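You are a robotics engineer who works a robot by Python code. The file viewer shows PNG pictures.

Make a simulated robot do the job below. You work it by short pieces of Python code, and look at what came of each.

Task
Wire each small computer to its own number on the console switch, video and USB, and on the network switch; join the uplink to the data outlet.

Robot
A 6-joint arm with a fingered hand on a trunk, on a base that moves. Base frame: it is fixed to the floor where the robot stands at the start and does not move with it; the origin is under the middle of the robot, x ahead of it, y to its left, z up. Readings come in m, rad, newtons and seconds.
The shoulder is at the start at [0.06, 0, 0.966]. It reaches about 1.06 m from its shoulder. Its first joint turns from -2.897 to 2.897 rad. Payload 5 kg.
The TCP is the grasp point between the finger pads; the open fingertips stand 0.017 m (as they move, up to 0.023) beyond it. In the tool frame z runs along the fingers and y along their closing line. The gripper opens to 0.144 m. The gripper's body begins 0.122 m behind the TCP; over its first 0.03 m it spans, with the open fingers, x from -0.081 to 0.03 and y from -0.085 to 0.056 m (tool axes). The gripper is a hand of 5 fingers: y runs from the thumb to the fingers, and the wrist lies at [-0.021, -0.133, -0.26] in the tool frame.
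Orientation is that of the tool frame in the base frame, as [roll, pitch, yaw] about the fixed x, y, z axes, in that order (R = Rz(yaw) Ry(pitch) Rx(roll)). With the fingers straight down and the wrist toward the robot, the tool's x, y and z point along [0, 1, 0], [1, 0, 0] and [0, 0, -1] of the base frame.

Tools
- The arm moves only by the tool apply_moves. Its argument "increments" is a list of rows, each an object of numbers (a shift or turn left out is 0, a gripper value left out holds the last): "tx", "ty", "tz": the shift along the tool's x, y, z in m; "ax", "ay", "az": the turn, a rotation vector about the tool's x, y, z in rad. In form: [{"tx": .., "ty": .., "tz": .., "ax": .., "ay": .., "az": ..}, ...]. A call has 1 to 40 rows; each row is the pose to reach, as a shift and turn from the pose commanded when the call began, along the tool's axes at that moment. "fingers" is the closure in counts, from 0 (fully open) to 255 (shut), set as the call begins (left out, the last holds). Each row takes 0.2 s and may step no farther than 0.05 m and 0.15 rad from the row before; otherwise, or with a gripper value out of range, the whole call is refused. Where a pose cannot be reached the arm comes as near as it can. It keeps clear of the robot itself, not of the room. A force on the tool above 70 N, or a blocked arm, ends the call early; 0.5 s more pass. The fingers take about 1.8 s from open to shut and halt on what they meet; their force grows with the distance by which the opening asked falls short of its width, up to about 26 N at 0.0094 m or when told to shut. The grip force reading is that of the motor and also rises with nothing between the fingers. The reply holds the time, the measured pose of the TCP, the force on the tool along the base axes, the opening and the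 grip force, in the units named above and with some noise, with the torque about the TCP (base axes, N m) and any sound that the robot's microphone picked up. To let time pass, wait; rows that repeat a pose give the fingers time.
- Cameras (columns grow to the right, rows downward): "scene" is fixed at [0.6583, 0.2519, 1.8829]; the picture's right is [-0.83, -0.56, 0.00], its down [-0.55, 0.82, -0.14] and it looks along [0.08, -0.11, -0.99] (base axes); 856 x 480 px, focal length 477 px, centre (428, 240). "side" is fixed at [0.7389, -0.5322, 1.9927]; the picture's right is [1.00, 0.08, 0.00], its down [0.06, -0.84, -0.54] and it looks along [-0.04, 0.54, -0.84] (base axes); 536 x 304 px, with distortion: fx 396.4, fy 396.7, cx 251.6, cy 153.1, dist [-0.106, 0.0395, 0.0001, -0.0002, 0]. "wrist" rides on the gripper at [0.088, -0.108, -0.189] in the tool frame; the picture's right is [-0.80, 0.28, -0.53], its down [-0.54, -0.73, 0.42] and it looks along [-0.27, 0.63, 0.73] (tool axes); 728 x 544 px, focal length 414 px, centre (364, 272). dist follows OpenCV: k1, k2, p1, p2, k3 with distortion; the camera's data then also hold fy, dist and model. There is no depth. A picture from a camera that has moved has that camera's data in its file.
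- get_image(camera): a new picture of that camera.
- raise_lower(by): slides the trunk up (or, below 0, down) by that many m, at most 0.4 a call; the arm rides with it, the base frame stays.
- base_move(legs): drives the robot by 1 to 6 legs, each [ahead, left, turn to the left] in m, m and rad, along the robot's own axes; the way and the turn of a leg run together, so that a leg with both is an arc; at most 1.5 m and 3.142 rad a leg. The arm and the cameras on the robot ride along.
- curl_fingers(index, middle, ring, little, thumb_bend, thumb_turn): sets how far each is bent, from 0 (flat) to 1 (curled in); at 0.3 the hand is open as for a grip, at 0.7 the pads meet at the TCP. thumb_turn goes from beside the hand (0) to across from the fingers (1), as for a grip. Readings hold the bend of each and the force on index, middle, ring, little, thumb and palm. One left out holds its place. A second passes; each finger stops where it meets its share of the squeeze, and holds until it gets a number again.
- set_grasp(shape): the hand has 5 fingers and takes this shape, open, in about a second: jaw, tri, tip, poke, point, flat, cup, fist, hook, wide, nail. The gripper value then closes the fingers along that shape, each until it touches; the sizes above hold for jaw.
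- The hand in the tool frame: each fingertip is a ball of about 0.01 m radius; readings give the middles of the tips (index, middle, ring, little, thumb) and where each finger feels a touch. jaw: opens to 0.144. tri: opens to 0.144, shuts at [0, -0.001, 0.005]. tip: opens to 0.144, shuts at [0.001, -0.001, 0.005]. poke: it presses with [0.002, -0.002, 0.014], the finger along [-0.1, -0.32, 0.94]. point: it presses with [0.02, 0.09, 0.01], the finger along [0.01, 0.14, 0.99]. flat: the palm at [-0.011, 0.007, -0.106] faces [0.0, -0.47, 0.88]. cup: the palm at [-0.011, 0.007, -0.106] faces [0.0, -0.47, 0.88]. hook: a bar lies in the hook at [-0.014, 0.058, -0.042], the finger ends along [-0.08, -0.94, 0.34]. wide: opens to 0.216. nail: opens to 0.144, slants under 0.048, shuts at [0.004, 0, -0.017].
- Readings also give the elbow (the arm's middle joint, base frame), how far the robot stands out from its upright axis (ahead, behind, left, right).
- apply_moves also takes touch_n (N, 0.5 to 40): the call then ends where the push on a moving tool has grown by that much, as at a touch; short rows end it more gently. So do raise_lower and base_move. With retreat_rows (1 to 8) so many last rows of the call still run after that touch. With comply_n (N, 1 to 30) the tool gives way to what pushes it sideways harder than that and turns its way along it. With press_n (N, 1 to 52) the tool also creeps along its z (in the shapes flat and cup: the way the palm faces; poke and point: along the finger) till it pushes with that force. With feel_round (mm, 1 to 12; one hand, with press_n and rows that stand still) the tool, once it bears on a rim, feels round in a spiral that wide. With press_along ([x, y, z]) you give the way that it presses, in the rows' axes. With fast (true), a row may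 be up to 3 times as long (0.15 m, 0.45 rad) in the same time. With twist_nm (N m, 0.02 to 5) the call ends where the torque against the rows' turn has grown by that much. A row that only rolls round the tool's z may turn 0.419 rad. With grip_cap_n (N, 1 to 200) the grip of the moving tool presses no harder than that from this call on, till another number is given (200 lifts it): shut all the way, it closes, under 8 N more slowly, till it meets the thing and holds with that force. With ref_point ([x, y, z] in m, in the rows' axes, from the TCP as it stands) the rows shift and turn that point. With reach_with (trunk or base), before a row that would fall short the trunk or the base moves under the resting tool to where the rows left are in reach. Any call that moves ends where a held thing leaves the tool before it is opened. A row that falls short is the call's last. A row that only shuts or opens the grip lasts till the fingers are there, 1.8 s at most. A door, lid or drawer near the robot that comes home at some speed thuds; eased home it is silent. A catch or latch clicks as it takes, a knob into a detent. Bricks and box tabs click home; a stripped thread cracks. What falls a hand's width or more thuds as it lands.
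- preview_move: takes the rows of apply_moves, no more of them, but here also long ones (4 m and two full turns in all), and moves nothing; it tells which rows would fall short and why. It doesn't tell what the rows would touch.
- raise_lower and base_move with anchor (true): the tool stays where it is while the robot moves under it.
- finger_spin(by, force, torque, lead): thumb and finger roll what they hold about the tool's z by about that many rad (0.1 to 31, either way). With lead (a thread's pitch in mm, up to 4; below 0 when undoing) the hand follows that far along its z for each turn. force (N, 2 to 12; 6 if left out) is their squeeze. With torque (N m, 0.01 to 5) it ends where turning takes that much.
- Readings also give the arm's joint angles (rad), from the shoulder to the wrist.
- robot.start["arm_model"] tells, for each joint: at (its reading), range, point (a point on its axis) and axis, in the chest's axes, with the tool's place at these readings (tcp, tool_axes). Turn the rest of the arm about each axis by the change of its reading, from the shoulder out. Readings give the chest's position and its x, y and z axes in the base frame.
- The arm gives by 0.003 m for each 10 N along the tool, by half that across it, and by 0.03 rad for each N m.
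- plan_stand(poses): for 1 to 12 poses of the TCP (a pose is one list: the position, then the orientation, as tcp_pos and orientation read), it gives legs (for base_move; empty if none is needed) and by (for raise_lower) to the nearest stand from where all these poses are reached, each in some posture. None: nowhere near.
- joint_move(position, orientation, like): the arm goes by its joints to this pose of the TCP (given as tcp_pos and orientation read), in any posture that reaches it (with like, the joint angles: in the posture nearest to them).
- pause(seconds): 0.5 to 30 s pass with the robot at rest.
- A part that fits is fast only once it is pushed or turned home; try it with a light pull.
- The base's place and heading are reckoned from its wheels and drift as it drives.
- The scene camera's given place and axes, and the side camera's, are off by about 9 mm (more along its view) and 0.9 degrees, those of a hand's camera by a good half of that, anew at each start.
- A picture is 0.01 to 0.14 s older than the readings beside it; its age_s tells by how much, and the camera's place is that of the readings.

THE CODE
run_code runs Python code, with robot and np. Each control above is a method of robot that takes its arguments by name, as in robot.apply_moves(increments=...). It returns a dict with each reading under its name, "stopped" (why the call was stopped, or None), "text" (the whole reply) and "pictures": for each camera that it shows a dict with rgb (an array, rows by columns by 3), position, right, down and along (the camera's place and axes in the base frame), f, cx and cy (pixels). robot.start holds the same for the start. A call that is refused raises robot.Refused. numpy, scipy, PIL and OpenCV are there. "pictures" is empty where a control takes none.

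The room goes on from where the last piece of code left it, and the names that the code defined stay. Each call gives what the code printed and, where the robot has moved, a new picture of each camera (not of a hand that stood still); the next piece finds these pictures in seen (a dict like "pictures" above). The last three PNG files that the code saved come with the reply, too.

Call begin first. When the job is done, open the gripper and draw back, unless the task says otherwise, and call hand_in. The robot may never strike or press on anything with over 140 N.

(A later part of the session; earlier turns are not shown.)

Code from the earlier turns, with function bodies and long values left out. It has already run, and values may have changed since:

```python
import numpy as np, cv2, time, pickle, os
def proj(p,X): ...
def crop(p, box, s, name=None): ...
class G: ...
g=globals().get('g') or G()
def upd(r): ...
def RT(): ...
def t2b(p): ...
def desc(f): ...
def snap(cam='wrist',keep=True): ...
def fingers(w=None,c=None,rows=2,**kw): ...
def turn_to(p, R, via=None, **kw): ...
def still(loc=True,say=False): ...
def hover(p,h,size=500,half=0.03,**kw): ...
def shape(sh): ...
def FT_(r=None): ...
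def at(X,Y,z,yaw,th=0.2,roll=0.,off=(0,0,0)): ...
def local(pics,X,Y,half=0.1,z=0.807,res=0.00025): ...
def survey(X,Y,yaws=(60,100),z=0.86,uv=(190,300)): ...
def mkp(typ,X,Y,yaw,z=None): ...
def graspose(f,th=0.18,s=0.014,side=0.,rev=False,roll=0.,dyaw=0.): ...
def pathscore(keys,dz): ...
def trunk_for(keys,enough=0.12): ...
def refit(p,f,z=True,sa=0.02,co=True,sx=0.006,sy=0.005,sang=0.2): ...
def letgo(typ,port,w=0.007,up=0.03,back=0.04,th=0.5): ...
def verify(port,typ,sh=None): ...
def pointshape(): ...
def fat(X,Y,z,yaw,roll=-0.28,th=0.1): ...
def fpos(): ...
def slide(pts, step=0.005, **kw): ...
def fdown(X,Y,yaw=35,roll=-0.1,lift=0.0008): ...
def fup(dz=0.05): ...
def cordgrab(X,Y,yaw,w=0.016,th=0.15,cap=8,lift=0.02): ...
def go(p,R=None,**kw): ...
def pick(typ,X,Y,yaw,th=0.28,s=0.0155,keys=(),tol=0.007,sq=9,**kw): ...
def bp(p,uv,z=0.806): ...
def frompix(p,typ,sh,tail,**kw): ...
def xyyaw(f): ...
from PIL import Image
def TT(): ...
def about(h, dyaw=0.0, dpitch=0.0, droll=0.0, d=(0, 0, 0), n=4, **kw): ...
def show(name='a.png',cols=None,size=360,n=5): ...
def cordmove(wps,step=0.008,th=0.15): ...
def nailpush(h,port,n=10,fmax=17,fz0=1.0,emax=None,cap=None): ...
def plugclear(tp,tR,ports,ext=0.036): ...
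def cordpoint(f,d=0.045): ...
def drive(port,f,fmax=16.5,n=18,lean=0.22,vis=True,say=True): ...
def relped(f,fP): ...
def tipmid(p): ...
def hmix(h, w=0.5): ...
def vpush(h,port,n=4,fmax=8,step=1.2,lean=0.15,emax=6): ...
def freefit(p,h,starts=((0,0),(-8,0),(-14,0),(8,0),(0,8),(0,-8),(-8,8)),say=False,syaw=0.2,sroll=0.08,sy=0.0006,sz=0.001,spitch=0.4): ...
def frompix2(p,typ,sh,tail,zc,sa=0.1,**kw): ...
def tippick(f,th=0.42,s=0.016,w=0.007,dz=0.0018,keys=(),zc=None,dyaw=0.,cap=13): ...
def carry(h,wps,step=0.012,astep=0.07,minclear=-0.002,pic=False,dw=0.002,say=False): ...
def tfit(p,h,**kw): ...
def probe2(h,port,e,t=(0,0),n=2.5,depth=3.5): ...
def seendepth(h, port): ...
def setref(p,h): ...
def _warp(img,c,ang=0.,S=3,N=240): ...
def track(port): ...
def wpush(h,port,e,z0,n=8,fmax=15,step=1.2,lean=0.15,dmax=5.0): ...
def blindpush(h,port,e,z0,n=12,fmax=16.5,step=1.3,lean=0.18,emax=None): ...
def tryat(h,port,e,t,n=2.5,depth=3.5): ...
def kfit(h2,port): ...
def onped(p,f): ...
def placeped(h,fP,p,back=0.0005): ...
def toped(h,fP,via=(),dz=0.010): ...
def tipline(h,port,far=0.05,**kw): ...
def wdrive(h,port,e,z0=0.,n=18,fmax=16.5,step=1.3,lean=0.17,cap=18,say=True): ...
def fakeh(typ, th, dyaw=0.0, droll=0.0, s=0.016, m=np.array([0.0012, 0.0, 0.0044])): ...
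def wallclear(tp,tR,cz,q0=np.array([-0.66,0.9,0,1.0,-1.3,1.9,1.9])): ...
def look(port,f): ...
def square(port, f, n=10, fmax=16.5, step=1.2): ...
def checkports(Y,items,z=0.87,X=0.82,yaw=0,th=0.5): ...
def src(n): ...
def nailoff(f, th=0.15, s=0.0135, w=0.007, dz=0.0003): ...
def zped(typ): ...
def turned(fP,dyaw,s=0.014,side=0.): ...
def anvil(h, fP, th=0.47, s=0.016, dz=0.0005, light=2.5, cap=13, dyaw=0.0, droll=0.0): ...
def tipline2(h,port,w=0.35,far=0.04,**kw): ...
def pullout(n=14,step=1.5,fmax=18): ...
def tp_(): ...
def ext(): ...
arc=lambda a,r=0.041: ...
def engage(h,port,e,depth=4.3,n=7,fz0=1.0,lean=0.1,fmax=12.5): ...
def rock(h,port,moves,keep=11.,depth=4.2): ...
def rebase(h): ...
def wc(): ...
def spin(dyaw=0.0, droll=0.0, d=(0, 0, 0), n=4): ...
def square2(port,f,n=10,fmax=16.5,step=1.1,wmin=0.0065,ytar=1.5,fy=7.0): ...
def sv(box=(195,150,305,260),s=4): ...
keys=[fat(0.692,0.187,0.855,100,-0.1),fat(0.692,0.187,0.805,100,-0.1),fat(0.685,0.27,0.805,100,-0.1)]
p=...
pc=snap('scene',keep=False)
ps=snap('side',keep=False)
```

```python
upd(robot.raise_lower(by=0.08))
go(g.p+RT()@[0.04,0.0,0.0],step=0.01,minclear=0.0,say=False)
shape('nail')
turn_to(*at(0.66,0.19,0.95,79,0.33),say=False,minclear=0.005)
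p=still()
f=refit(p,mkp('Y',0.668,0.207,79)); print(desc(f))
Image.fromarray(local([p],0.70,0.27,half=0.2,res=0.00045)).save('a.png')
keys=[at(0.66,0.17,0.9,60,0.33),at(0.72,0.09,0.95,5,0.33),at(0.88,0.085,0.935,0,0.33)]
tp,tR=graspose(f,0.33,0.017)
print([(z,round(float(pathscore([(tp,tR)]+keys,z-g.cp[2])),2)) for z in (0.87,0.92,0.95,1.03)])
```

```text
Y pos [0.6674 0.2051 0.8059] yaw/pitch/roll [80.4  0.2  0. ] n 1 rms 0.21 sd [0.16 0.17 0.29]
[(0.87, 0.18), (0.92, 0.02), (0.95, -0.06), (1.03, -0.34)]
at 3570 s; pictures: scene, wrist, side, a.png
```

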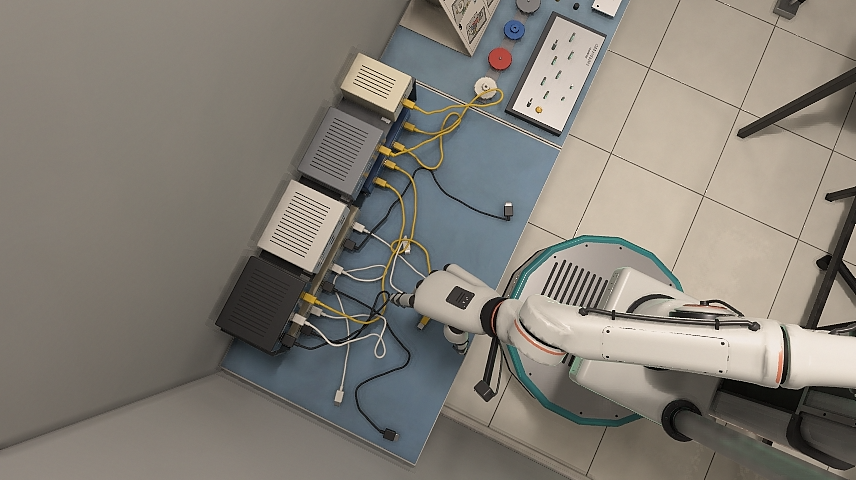

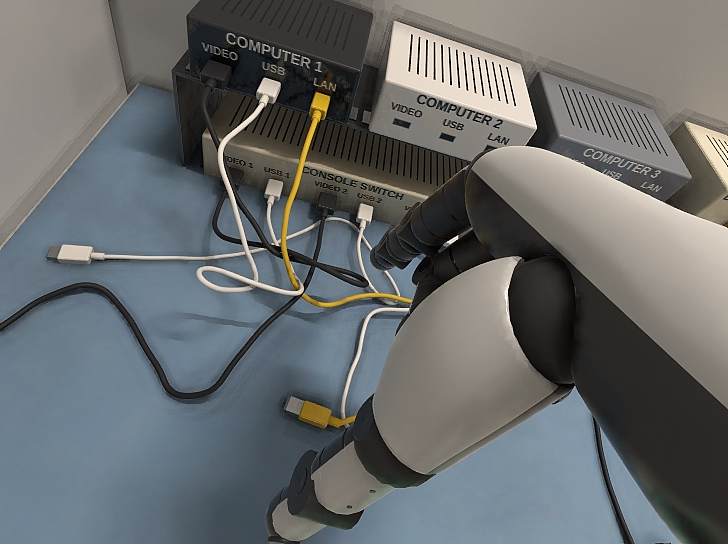

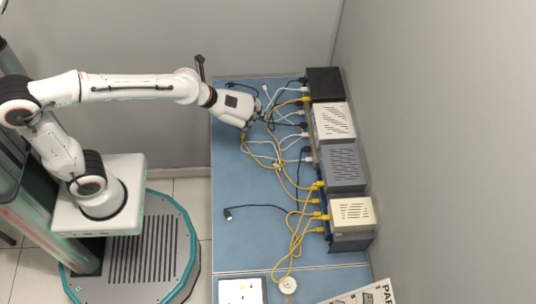

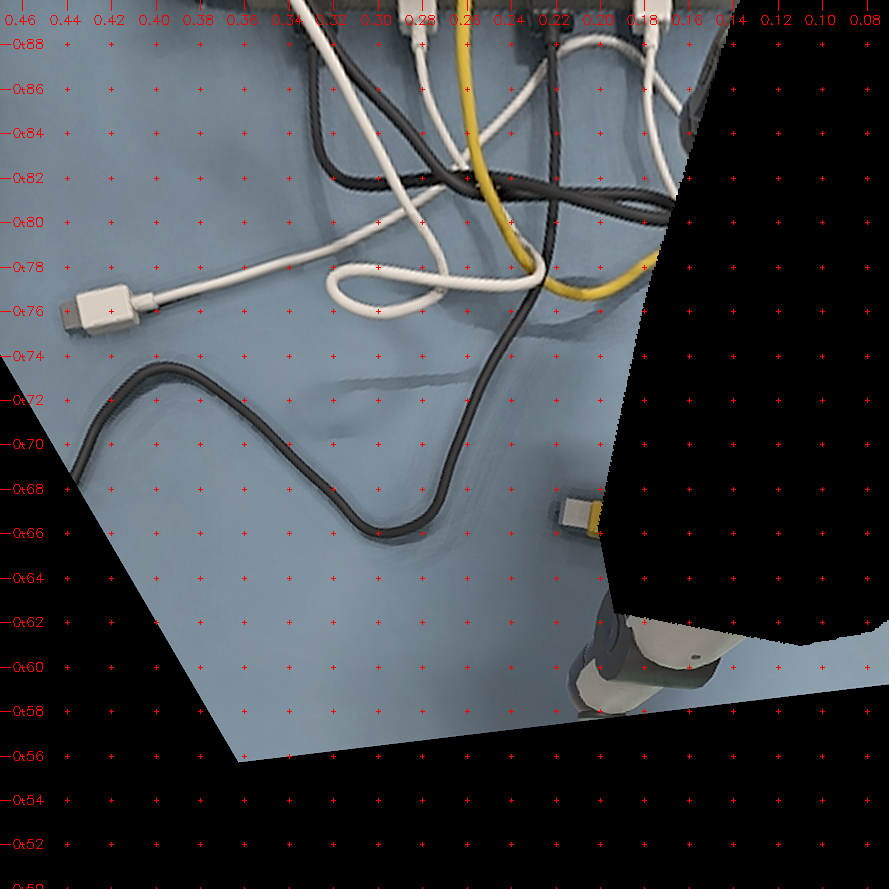

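```python
fingers(0.022,grip_cap_n=200)
upd(robot.raise_lower(by=-0.075,anchor=True))
h=pick('Y',0.6674,0.2051,80.4,th=0.33,s=0.017,sq=9,keys=keys)
show(size=330)
```

```text
trunk 0.16
hover Y pos [0.6677 0.2053 0.8059] yaw/pitch/roll [80.3  0.7  0.6] n 1 rms 0.17 sd [0.18 0.13 0.27] moved 0.0004 0.02 edge 64 loc (13, 0.28, array([ 0.4,  0.1, -0.6, -1.4,  0.3,  0.1])) w 0.0222
down t 3582.7 ballz [ 9.9 10.4] touch-tip [[-7.5, -7.8, 8.9], [-5.5, 7.9, 9.9]] ff 1.7 1.6 F [-0.4  0.1  2.4] w 0.023 [1.7, 0.0, 0.0, 0.1, 1.6, 0.0]
height fix -0.0009
open  Y tilt 19.4 yaw -0.1 roll 1.4 pinch(mm) [-18.    0.5   5.3] tip [30.9  0.3 -1.7] rms 0.32 sd [0.18 0.1  0.27 0.81 0.81 0.53]
shut  Y tilt 20.6 yaw -2.4 roll 1.5 pinch(mm) [-17.8   0.1   5.1] tip [30.4 -1.3 -1.3] rms 0.34 sd [0.2  0.23 0.33 0.9  0.95 0.58] 
 t 3585.3 ballz [ 9.2 11.5] touch-tip [[-0.5, -7.7, 0.7], [-2.2, 7.1, 5.2]] ff 4.0 5.9 F [ 0.  -0.2  2.1] w 0.0107
held  Y tilt 21.1 yaw -2.6 roll 3.1 pinch(mm) [-17.9  -0.8   4.2] tip [30.6 -2.4 -2. ] rms 0.38 sd [0.2  0.27 0.42 0.88 0.92 0.64] ff 3.6 3.6 w 0.0099
t 3587.0 ballz [21.3 22.9] touch-tip [[-0.4, -7.4, 0.1], [-0.2, 8.4, 1.3]] ff 3.6 3.6 F [ 0.2 -0.3 -0.4] w 0.0099
cap 25.0 t 3587.9 ballz [21.2 22. ] touch-tip [[-0.3, -7.8, 1.9], [0.4, 7.3, 0.6]] ff 9.4 9.4 F [ 0.   0.1 -0.1] w 0.0092
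held  Y tilt 20.8 yaw -2.3 roll 3.5 pinch(mm) [-18.   -0.2   4.6] tip [30.7 -1.7 -1.7] rms 0.39 sd [0.21 0.28 0.43 0.97 0.93 0.64] ff 9.3 9.4 w 0.0092
at 3588 s; pictures: scene, wrist, side, a.png
```

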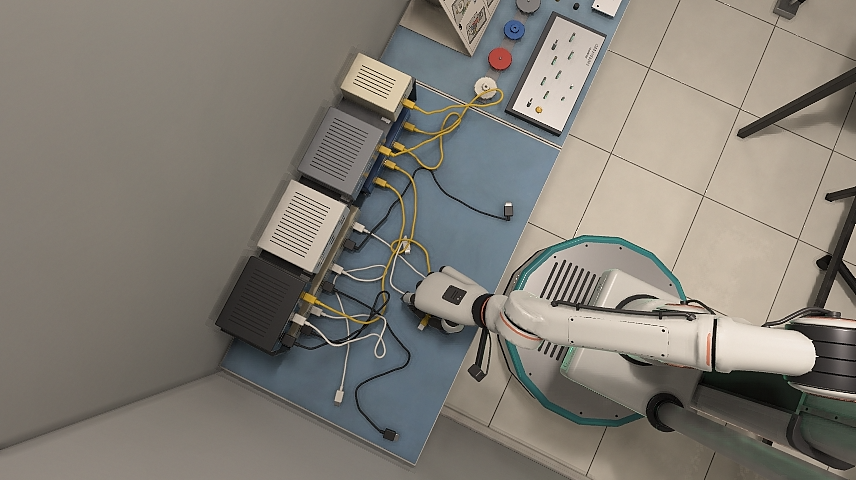

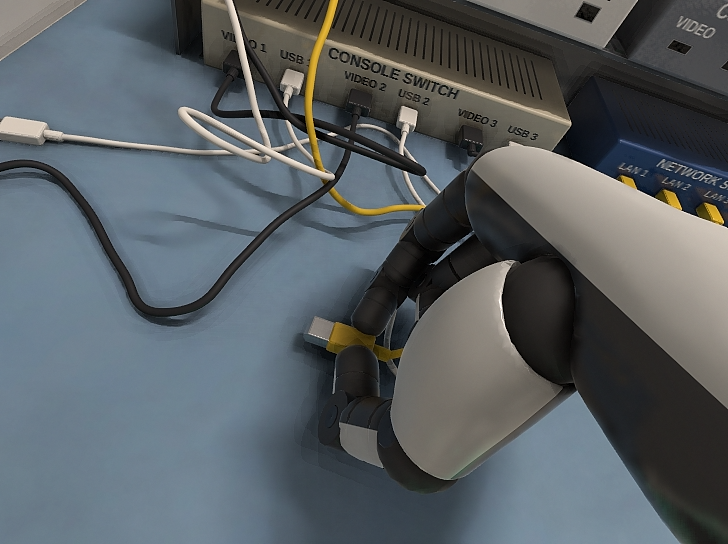

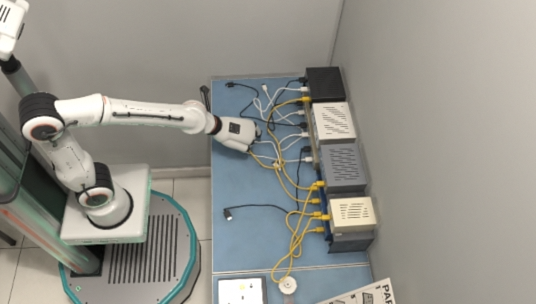

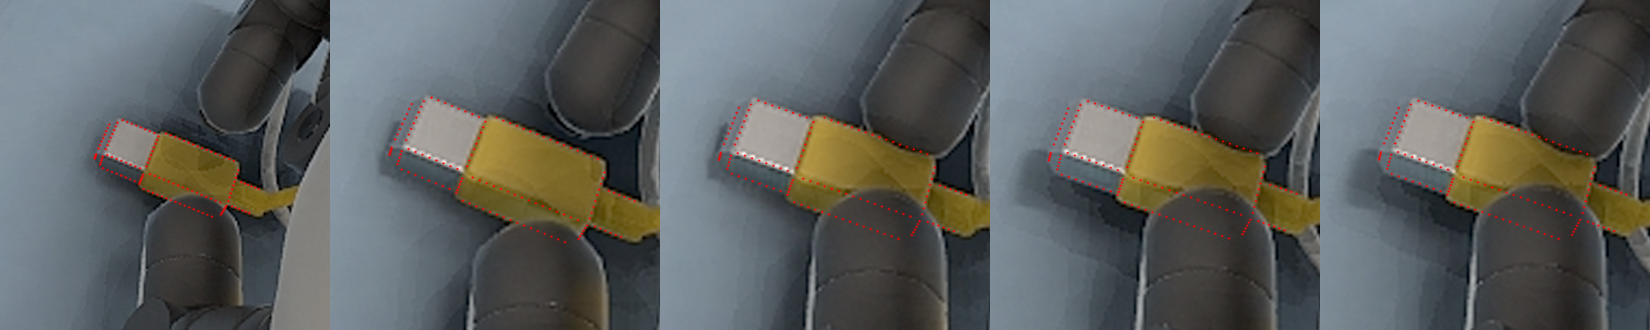

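```python
fingers(c=255,rows=2,grip_cap_n=21); g.cap=21; g.ims=[]
wps=[(0.675,0.185,0.86,70),(0.70,0.13,0.91,35),(0.76,0.09,0.94,8)]
for w in wps:
    carry(h,[w],step=0.008,astep=0.05); sv((200,90,340,230),3)
    if g.lost: break
if not g.lost:
    upd(robot.raise_lower(by=0.075,anchor=True)); carry(h,[(0.80,0.085,0.94,2)],step=0.008,astep=0.05); sv((200,90,340,230),3)
show(size=400)
```

```text
[0.675, 0.185, 0.86, 70.0] t 3590.7 ballz [64.4 63.4] touch-tip [[-0.2, -7.6, 0.9], [-0.4, 7.8, 0.4]] ff 8.4 8.3 F [-0.3 -0.2 -0.3] w 0.0083
  [0.7, 0.13, 0.91, 35.0] t 3594.0 ballz [112.7 111.7] touch-tip [[0.3, -7.6, 1.6], [0.8, 7.9, -0.4]] ff 9.2 9.3 F [-0.6 -0.  -0.7] w 0.0082
  [0.76, 0.09, 0.94, 8.0] t 3596.9 ballz [143.7 143.7] touch-tip [[-0.4, -7.5, 0.5], [0.1, 9.9, 1.3]] ff 8.4 8.5 F [-0.1 -0.8 -1.1] w 0.0078
  [0.8, 0.085, 0.94, 2.0] t 3600.4 ballz [144.8 144.5] touch-tip [[-0.4, -6.2, 0.9], [0.2, 9.6, 0.7]] ff 9.1 9.0 F [-0.3  0.1 -0.1] w 0.0086
at 3600 s; pictures: scene, wrist, side, a.png
```

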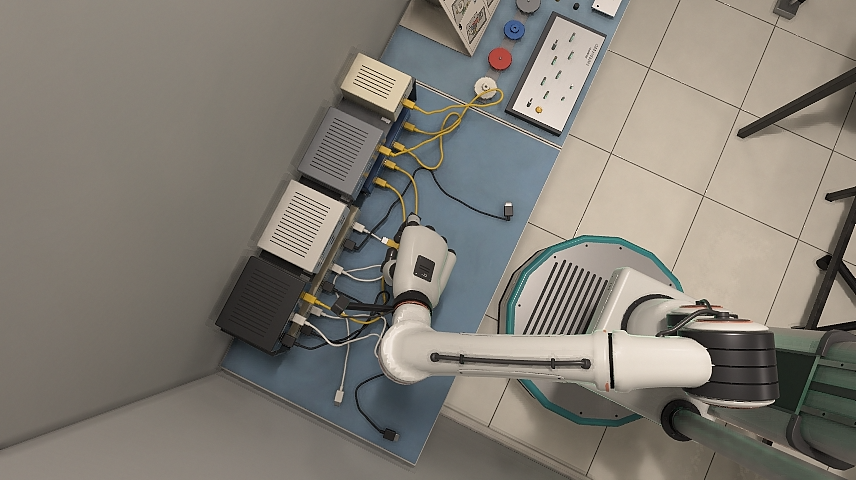

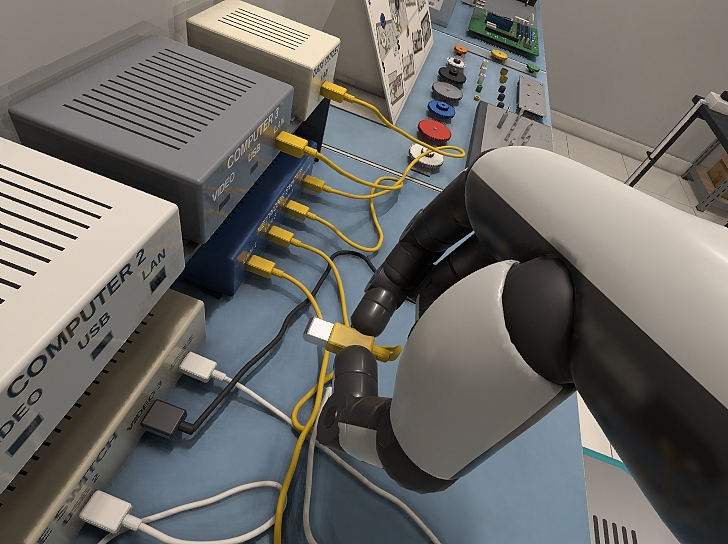

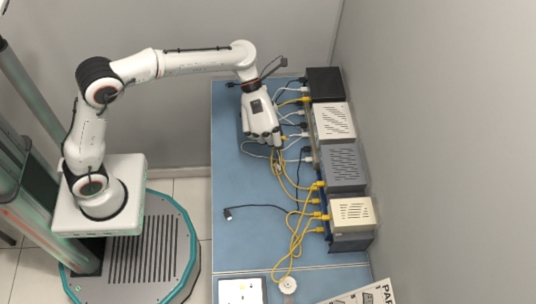

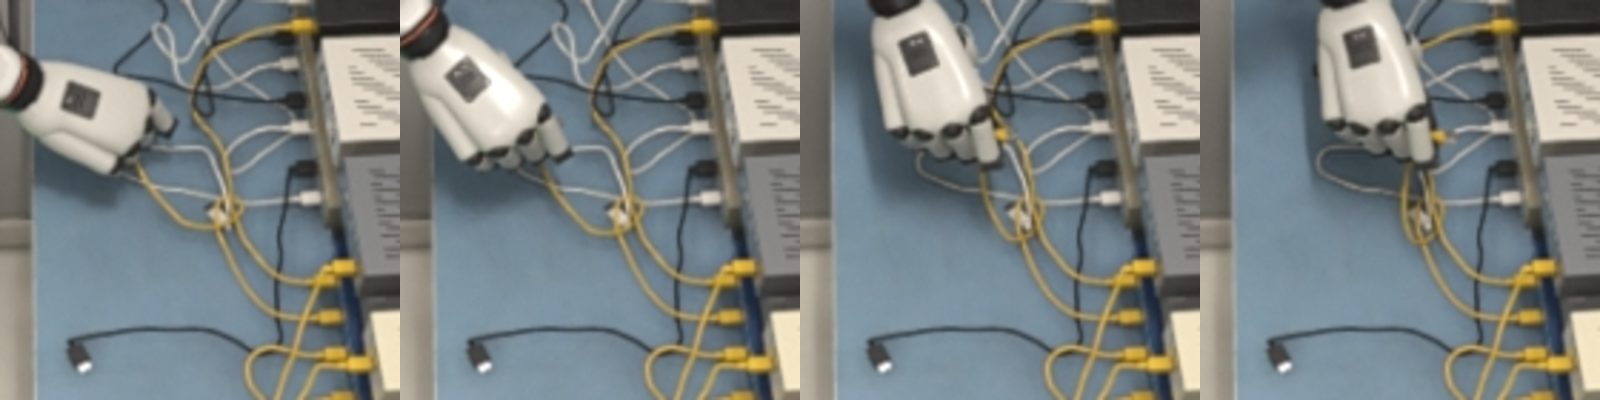

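```python
port='C2L'; g.ims=[]
hm,e=tipline2(h,port,w=0.6)
e,e2=tryat(hm,port,e,(0,0))
if e2[0]>1.2: e,e2=engage(hm,port,e,depth=6.5)
show(size=450)
```

```text
far  Y tilt 20.4 yaw -3.0 roll 4.2 pinch(mm) [-18.1  -0.7   4.4] tip [30.9 -2.7 -2.1] rms 0.3
line Y tilt 20.6 yaw -3.2 roll 4.3 pinch(mm) [-18.1  -0.7   4.4] tip [30.9 -2.7 -2. ] rms 0.3 
 use Y tilt 20.7 yaw -2.6 roll 3.8 pinch(mm) [-18.1  -0.7   4.7] tip [30.8 -2.5 -1.7] [-14.4  -1.3   0.4] [ 0.1 -0.  -0.1] t 3604.7 ballz [136.4 135.4] touch-tip [[-1.1, -7.1, 2.2], [-1.3, 7.7, 0.3]] ff 9.2 9.3 F [-0.1  0.3  0.1] w 0.0082
  near [-4.2 -0.2  0.1] [ 0.1 -0.  -0.1] (15, 0.09, array([-0.1, -1.3,  0.6, -0.7, -0.1, -0.2]))
  try (0, 0) stop [ 2.2  0.6 -0.5] F [-1.9 -0.4  0.5] Ty -0.04 ff 9.6 w 0.008 
    on [ 2.9  0.4 -0.4] F [-2.9  0.   0.3] Ty -0.01 ff 18.9 w 0.0079 
     seen [ 2.7 -0.4  0.1] turn 1.0 match 0.98 [-0.01 -0.01  0.01]
  push [ 3.4  0.1 -1. ] F [-4.  -0.4  1.2] ff 19.1 w 0.0079 | seen [ 3.  -0.7 -0.5] turn 1 m 0.97 
  push [ 4.3  0.3 -0.8] F [-6.  -1.2  1. ] ff 19.3 w 0.0079 | seen [ 4.  -0.5 -0.3] turn 1 m 0.97 
  push [ 6.1 -0.3 -0.6] F [-4.1 -0.4  0.9] ff 19.0 w 0.0079 | seen [ 5.6 -0.6 -0.4] turn 0 m 0.97 
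  push [ 6.5  0.  -0.5] F [-5.1 -0.4  0.6] ff 18.6 w 0.0079 | seen [ 6.3 -0.3 -0.3] turn 0 m 0.97 
  push [ 7.5  0.  -0.7] F [-7.1 -0.1  1. ] ff 18.4 w 0.008 | seen [ 7.1 -0.4 -0.4] turn 0 m 0.96 
t 3616.2 ballz [134.3 134. ] touch-tip [[-3.7, -6.2, 3.1], [-2.8, 8.9, 4.3]] ff 18.4 18.1 F [-7.1 -0.1  1. ] w 0.008
at 3616 s; pictures: scene, wrist, side, a.png
```

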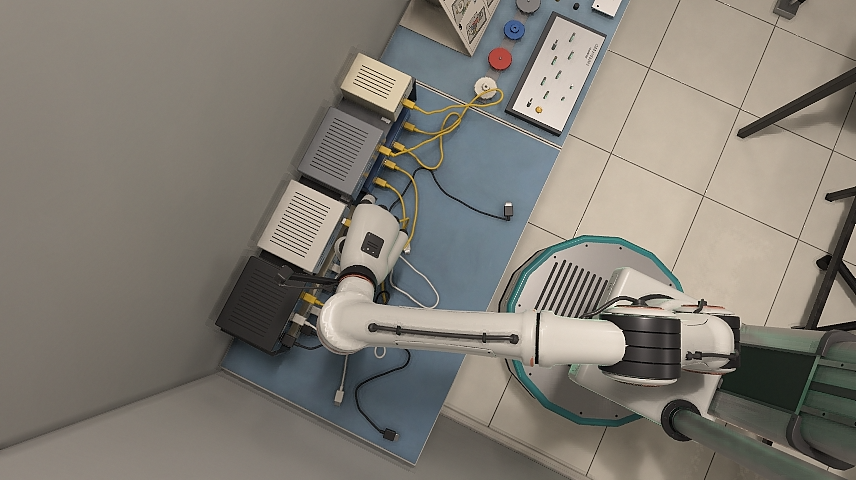

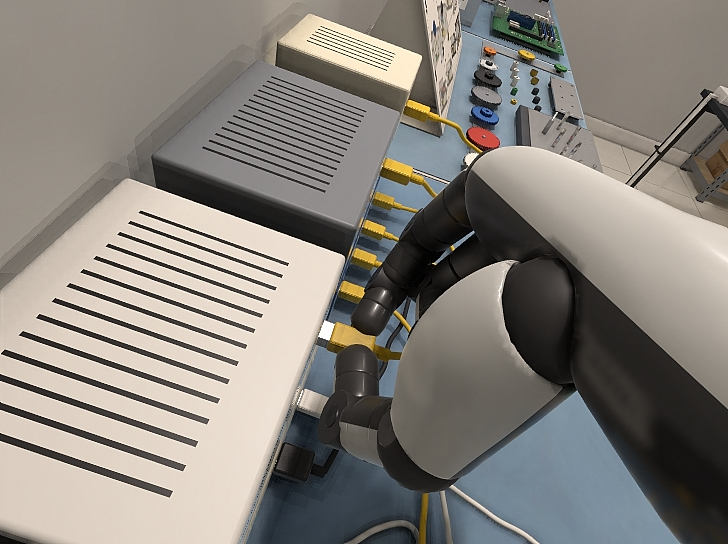

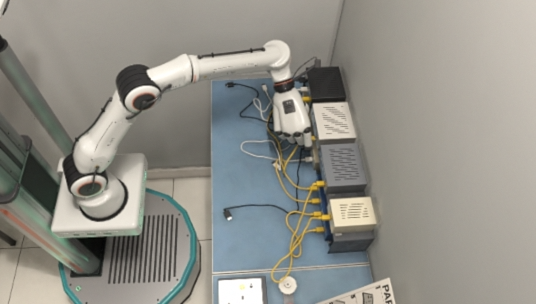

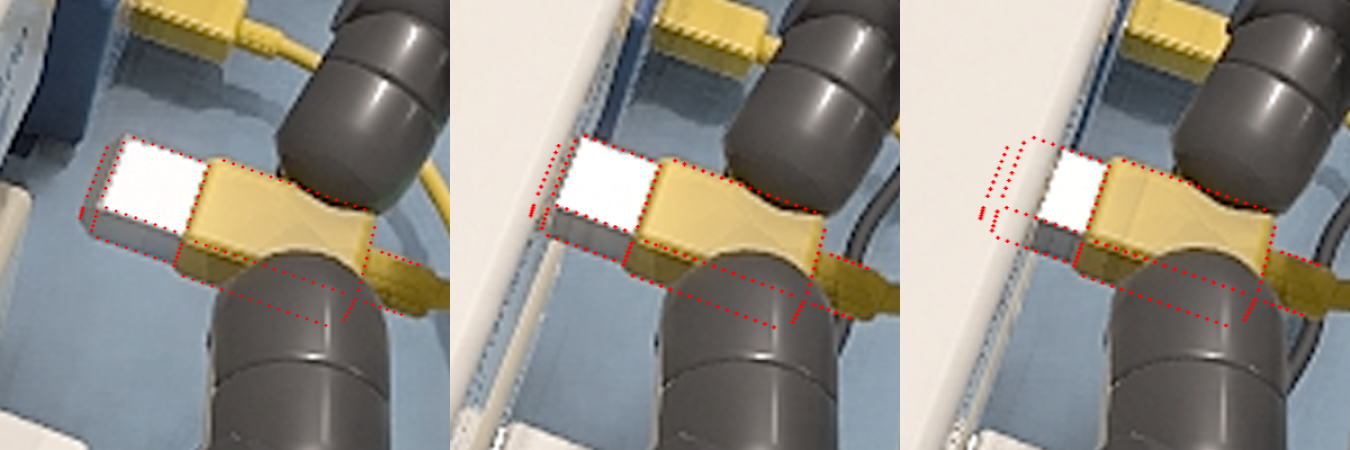

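```python
e=nailpush(hm,port,n=10,fmax=16.5)
r,e2,w,sc=track(port); print(e2.round(1),w,sc,g.snap); g.ims.append(hover(g.lastp,r,size=400))
if g.snap and FT_()[0]<-14:
    letgo('Y',port,w=0.007)
    go(g.p+RT()@[-0.04,0,0.01],step=0.008,minclear=-0.005,say=False)
    f=verify(port,'Y')
show(size=450)
```

```text
push [ 0.04 -0.16  0.04] [ 8.1  0.  -0.6] F [-8.5 -0.1  0.9] Ty -0.16 ff 18.6 w 0.0084 
  push [-0.05 -0.07  0.05] [ 8.4 -0.  -0.6] F [-9.5  0.2  1.3] Ty -0.07 ff 18.6 w 0.0084 
  push [ 0.07 -0.13  0.01] [ 9.5  0.2 -0.5] F [-11.4  -0.7   1. ] Ty -0.13 ff 19.1 w 0.0085 
  push [ 0.06 -0.17  0.03] [11.  -0.1 -0.6] F [-9.7 -0.2  2.1] Ty -0.17 ff 19.3 w 0.0086 
  push [ 0.02 -0.09  0.  ] [12.8  0.2 -0.2] F [-8.3 -0.4  1. ] Ty -0.09 ff 19.0 w 0.0085 ['heard: snap']
  push [ 0.01 -0.13  0.04] [13.4  0.3 -0.2] F [-10.   -0.    1.8] Ty -0.13 ff 18.7 w 0.0083 
  push [-0.04 -0.16  0.03] [13.8  0.4  0. ] F [-12.8  -1.4   0.6] Ty -0.17 ff 19.3 w 0.0082 
  push [ 0.01 -0.2  -0.01] [14.2  0.4  0. ] F [-16.1  -0.7   1.6] Ty -0.20 ff 19.8 w 0.0083 
  push [-0.   -0.23  0.04] [14.8  0.2  0.2] F [-16.9   0.6   1. ] Ty -0.23 ff 18.9 w 0.0083 
t 3624.3 ballz [134.9 134.3] touch-tip [[-2.7, -8.3, 2.5], [-1.2, 8.3, 3.6]] ff 18.9 19.5 F [-16.9   0.6   1. ] w 0.0083
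[13.8 -0.   0.5] 0.0 0.8703469 True
C2L gap -0.3 mm off [-0.2 -0.1] ypr [ 1.7 -2.4  0.1] rms 0.37
at 3632 s; pictures: scene, wrist, side, a.png
```

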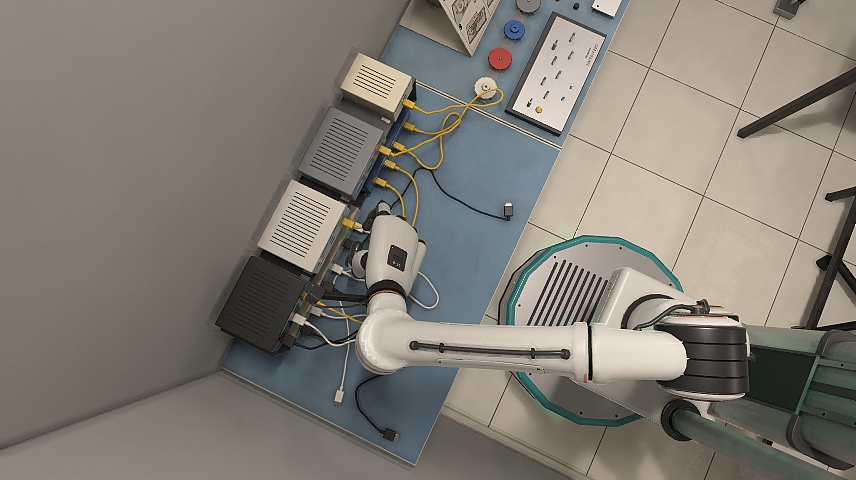

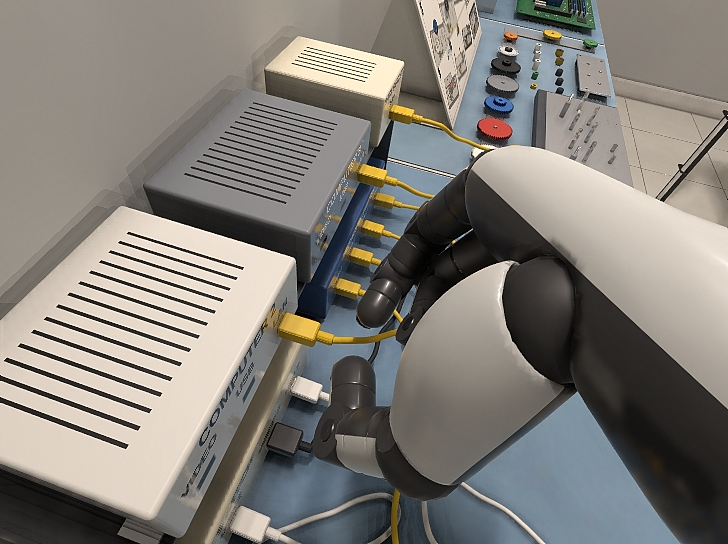

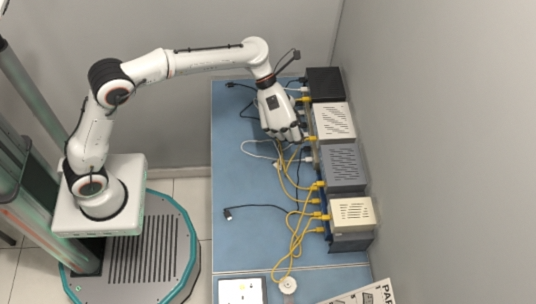

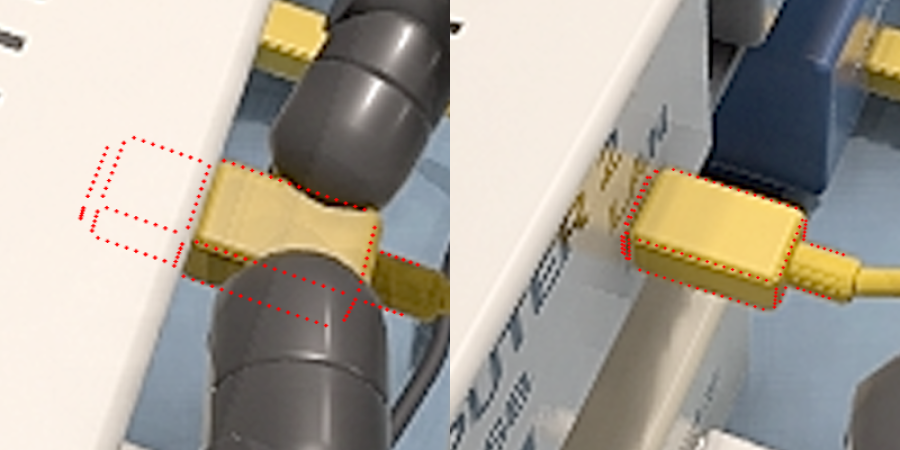

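```python
go(g.p+RT()@[-0.06,0.0,0.03],step=0.01,minclear=0.0,say=False)
go(*at(0.70,0.03,1.0,20,0.3),step=0.015,minclear=0.0,say=False)
ps=survey(0.76,0.08,yaws=(60,),z=0.93)
Image.fromarray(local(ps,0.75,0.08,half=0.12,res=0.00025)).save('a.png')
p=ps[0]; uv=proj(p,t2b((0.775,0.07,0.808))); crop(p,(uv[0]-90,uv[1]-90,uv[0]+90,uv[1]+90),5,'b.png')
```

```text
at 3640 s; pictures: scene, wrist, side, a.png, b.png
```

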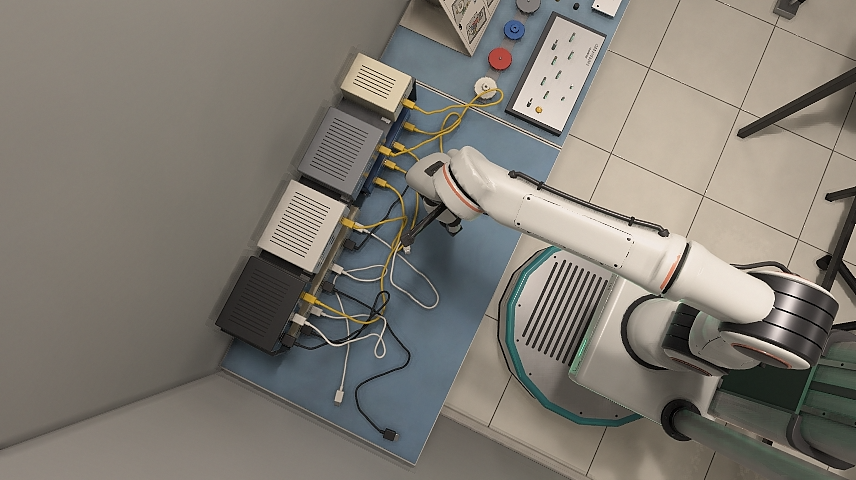

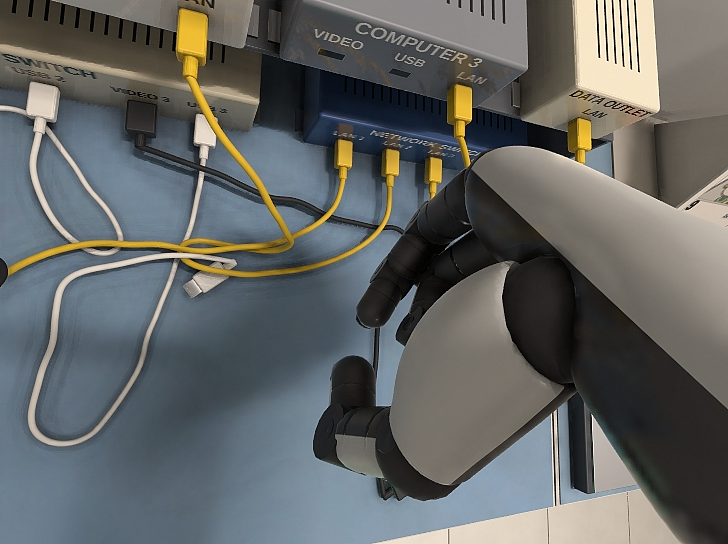

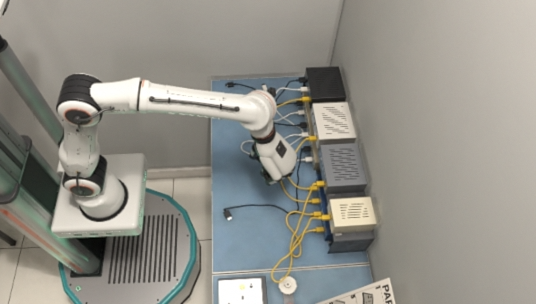

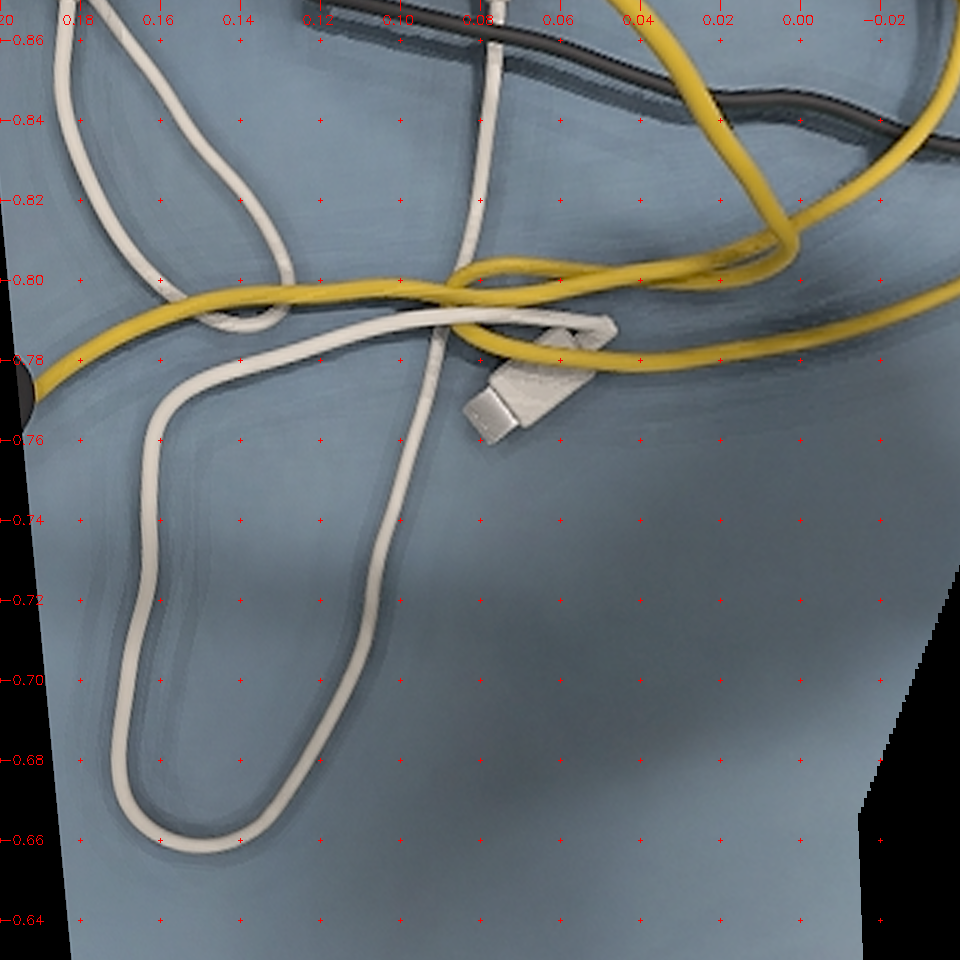

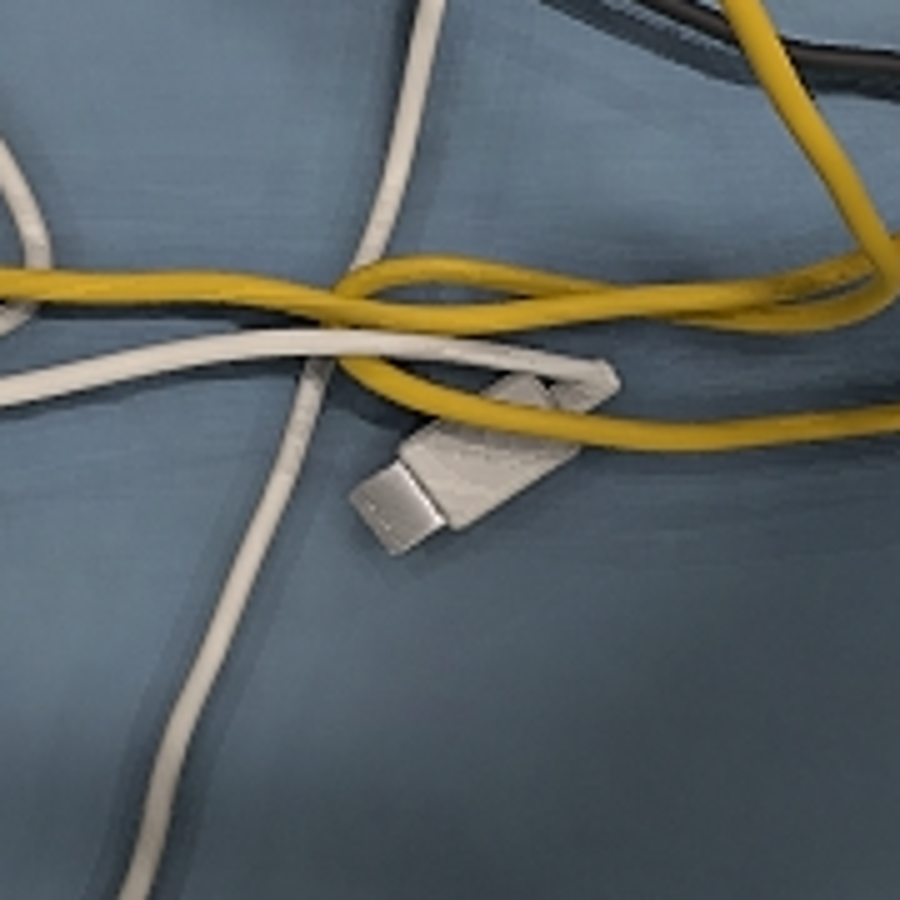

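```python
keys=[at(0.73,0.163,0.87,0,0.15),at(0.73,0.163,0.81,0,0.15),at(0.73,0.09,1.0,0,0.15),at(0.68,0.0,0.98,0,0.15),at(0.60,0.1,0.82,0,0.15)]
print(trunk_for(keys))
g.ims=[]
fingers(0.013,grip_cap_n=200)
turn_to(*at(0.70,0.14,0.93,0,0.15),say=False,minclear=0.005)
cordgrab(0.728,0.1632,0,w=0.013)
show()
```

```text
0.46028127245132433
down t 3651.6 ballz [ 9.3 10.2] touch-tip [[-1.2, 0.8, 10.7], [-4.7, 8.0, 11.2]] ff 0.4 2.9 F [0.6 0.5 2.6] w 0.0136
shut t 3653.1 ballz [ 8.2 10.3] touch-tip [None, None] ff 0.1 0.0 F [ 0.1 -0.5  2.7] w 0.0002
up t 3655.0 ballz [28.  30.1] touch-tip [None, None] ff 0.0 0.0 F [ 0.5  0.  -0.2] w 0.0002
at 3655 s; pictures: scene, wrist, side, a.png
```

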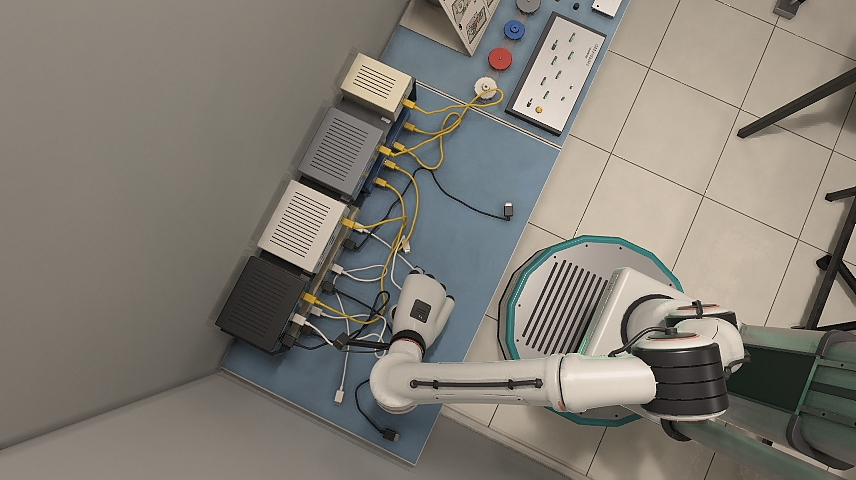

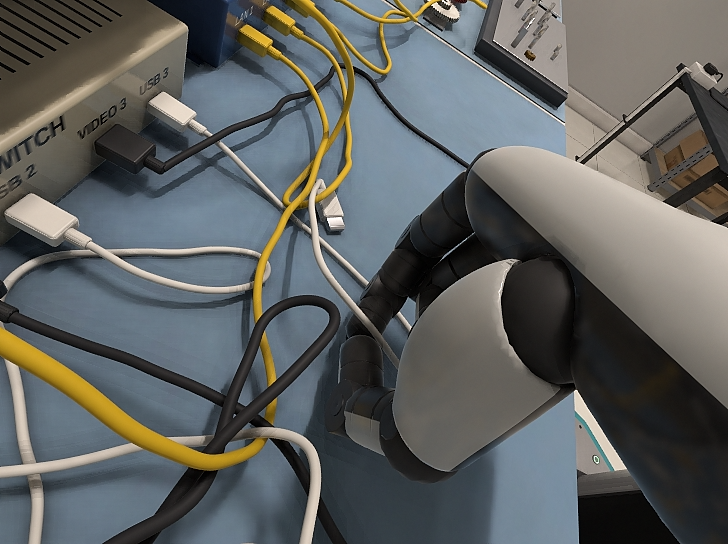

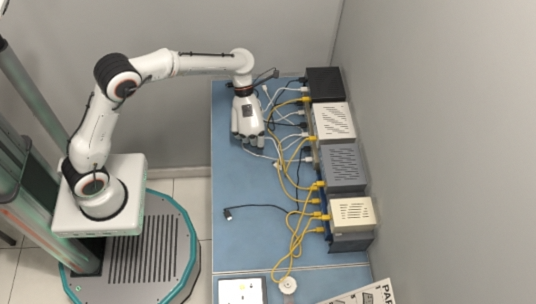

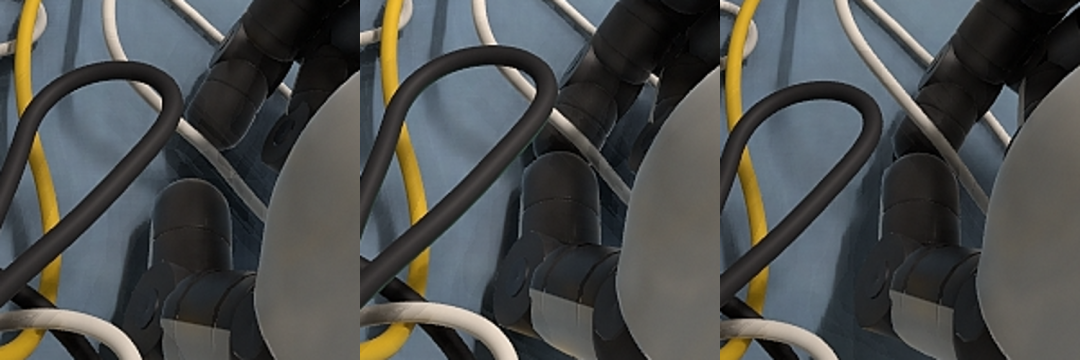

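```python
g.ims=[]
def wv(P,hw=90,s=2.5):
    p=snap(keep=False); uv=proj(p,t2b(P)); g.ims.append(crop(p,(uv[0]-hw,uv[1]-hw,uv[0]+hw,uv[1]+hw),s))
for wp in [(0.725,0.14,0.89,0),(0.735,0.09,0.95,0),(0.745,0.065,0.99,0),(0.75,0.06,1.015,0)]:
    go(*at(*wp,0.15),step=0.007,astep=0.06,minclear=0.0,say=False); sv((235,110,335,210),4); print(FT_().round(1))
show(size=400)
```

```text
[ 0.2 -0.  -0.3]
[-0.4  0.5 -0.8]
[ 0.1 -0.   0.6]
[-0.5  0.1 -0.5]
at 3664 s; pictures: scene, wrist, side, a.png
```

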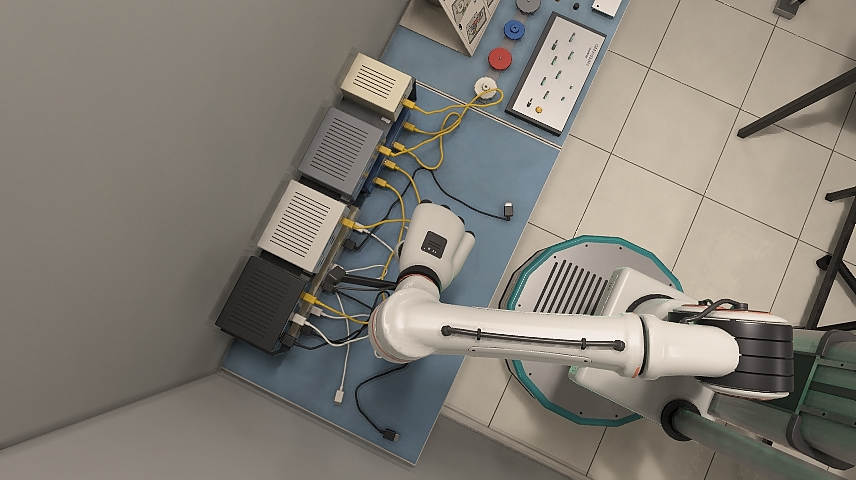

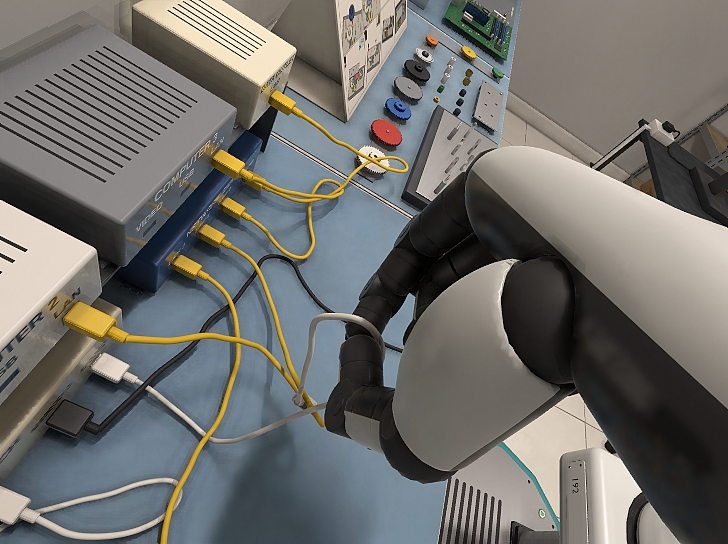

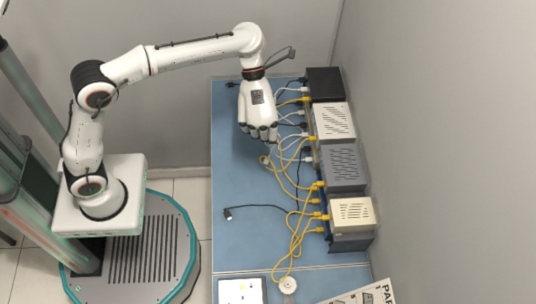

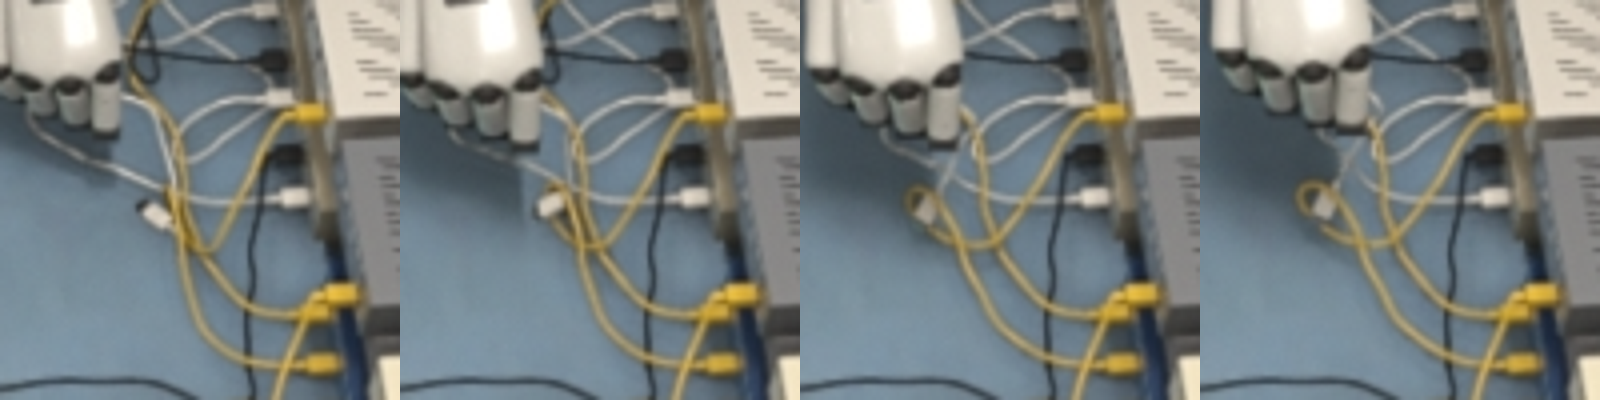

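```python
p=snap(keep=False); ps=snap('side',keep=False)
Image.fromarray(np.hstack([np.asarray(crop(p,(220,290,380,450),5)),np.asarray(crop(ps,(245,130,295,180),16))])).save('a.png')
```

```text
at 3664 s; pictures: a.png
```

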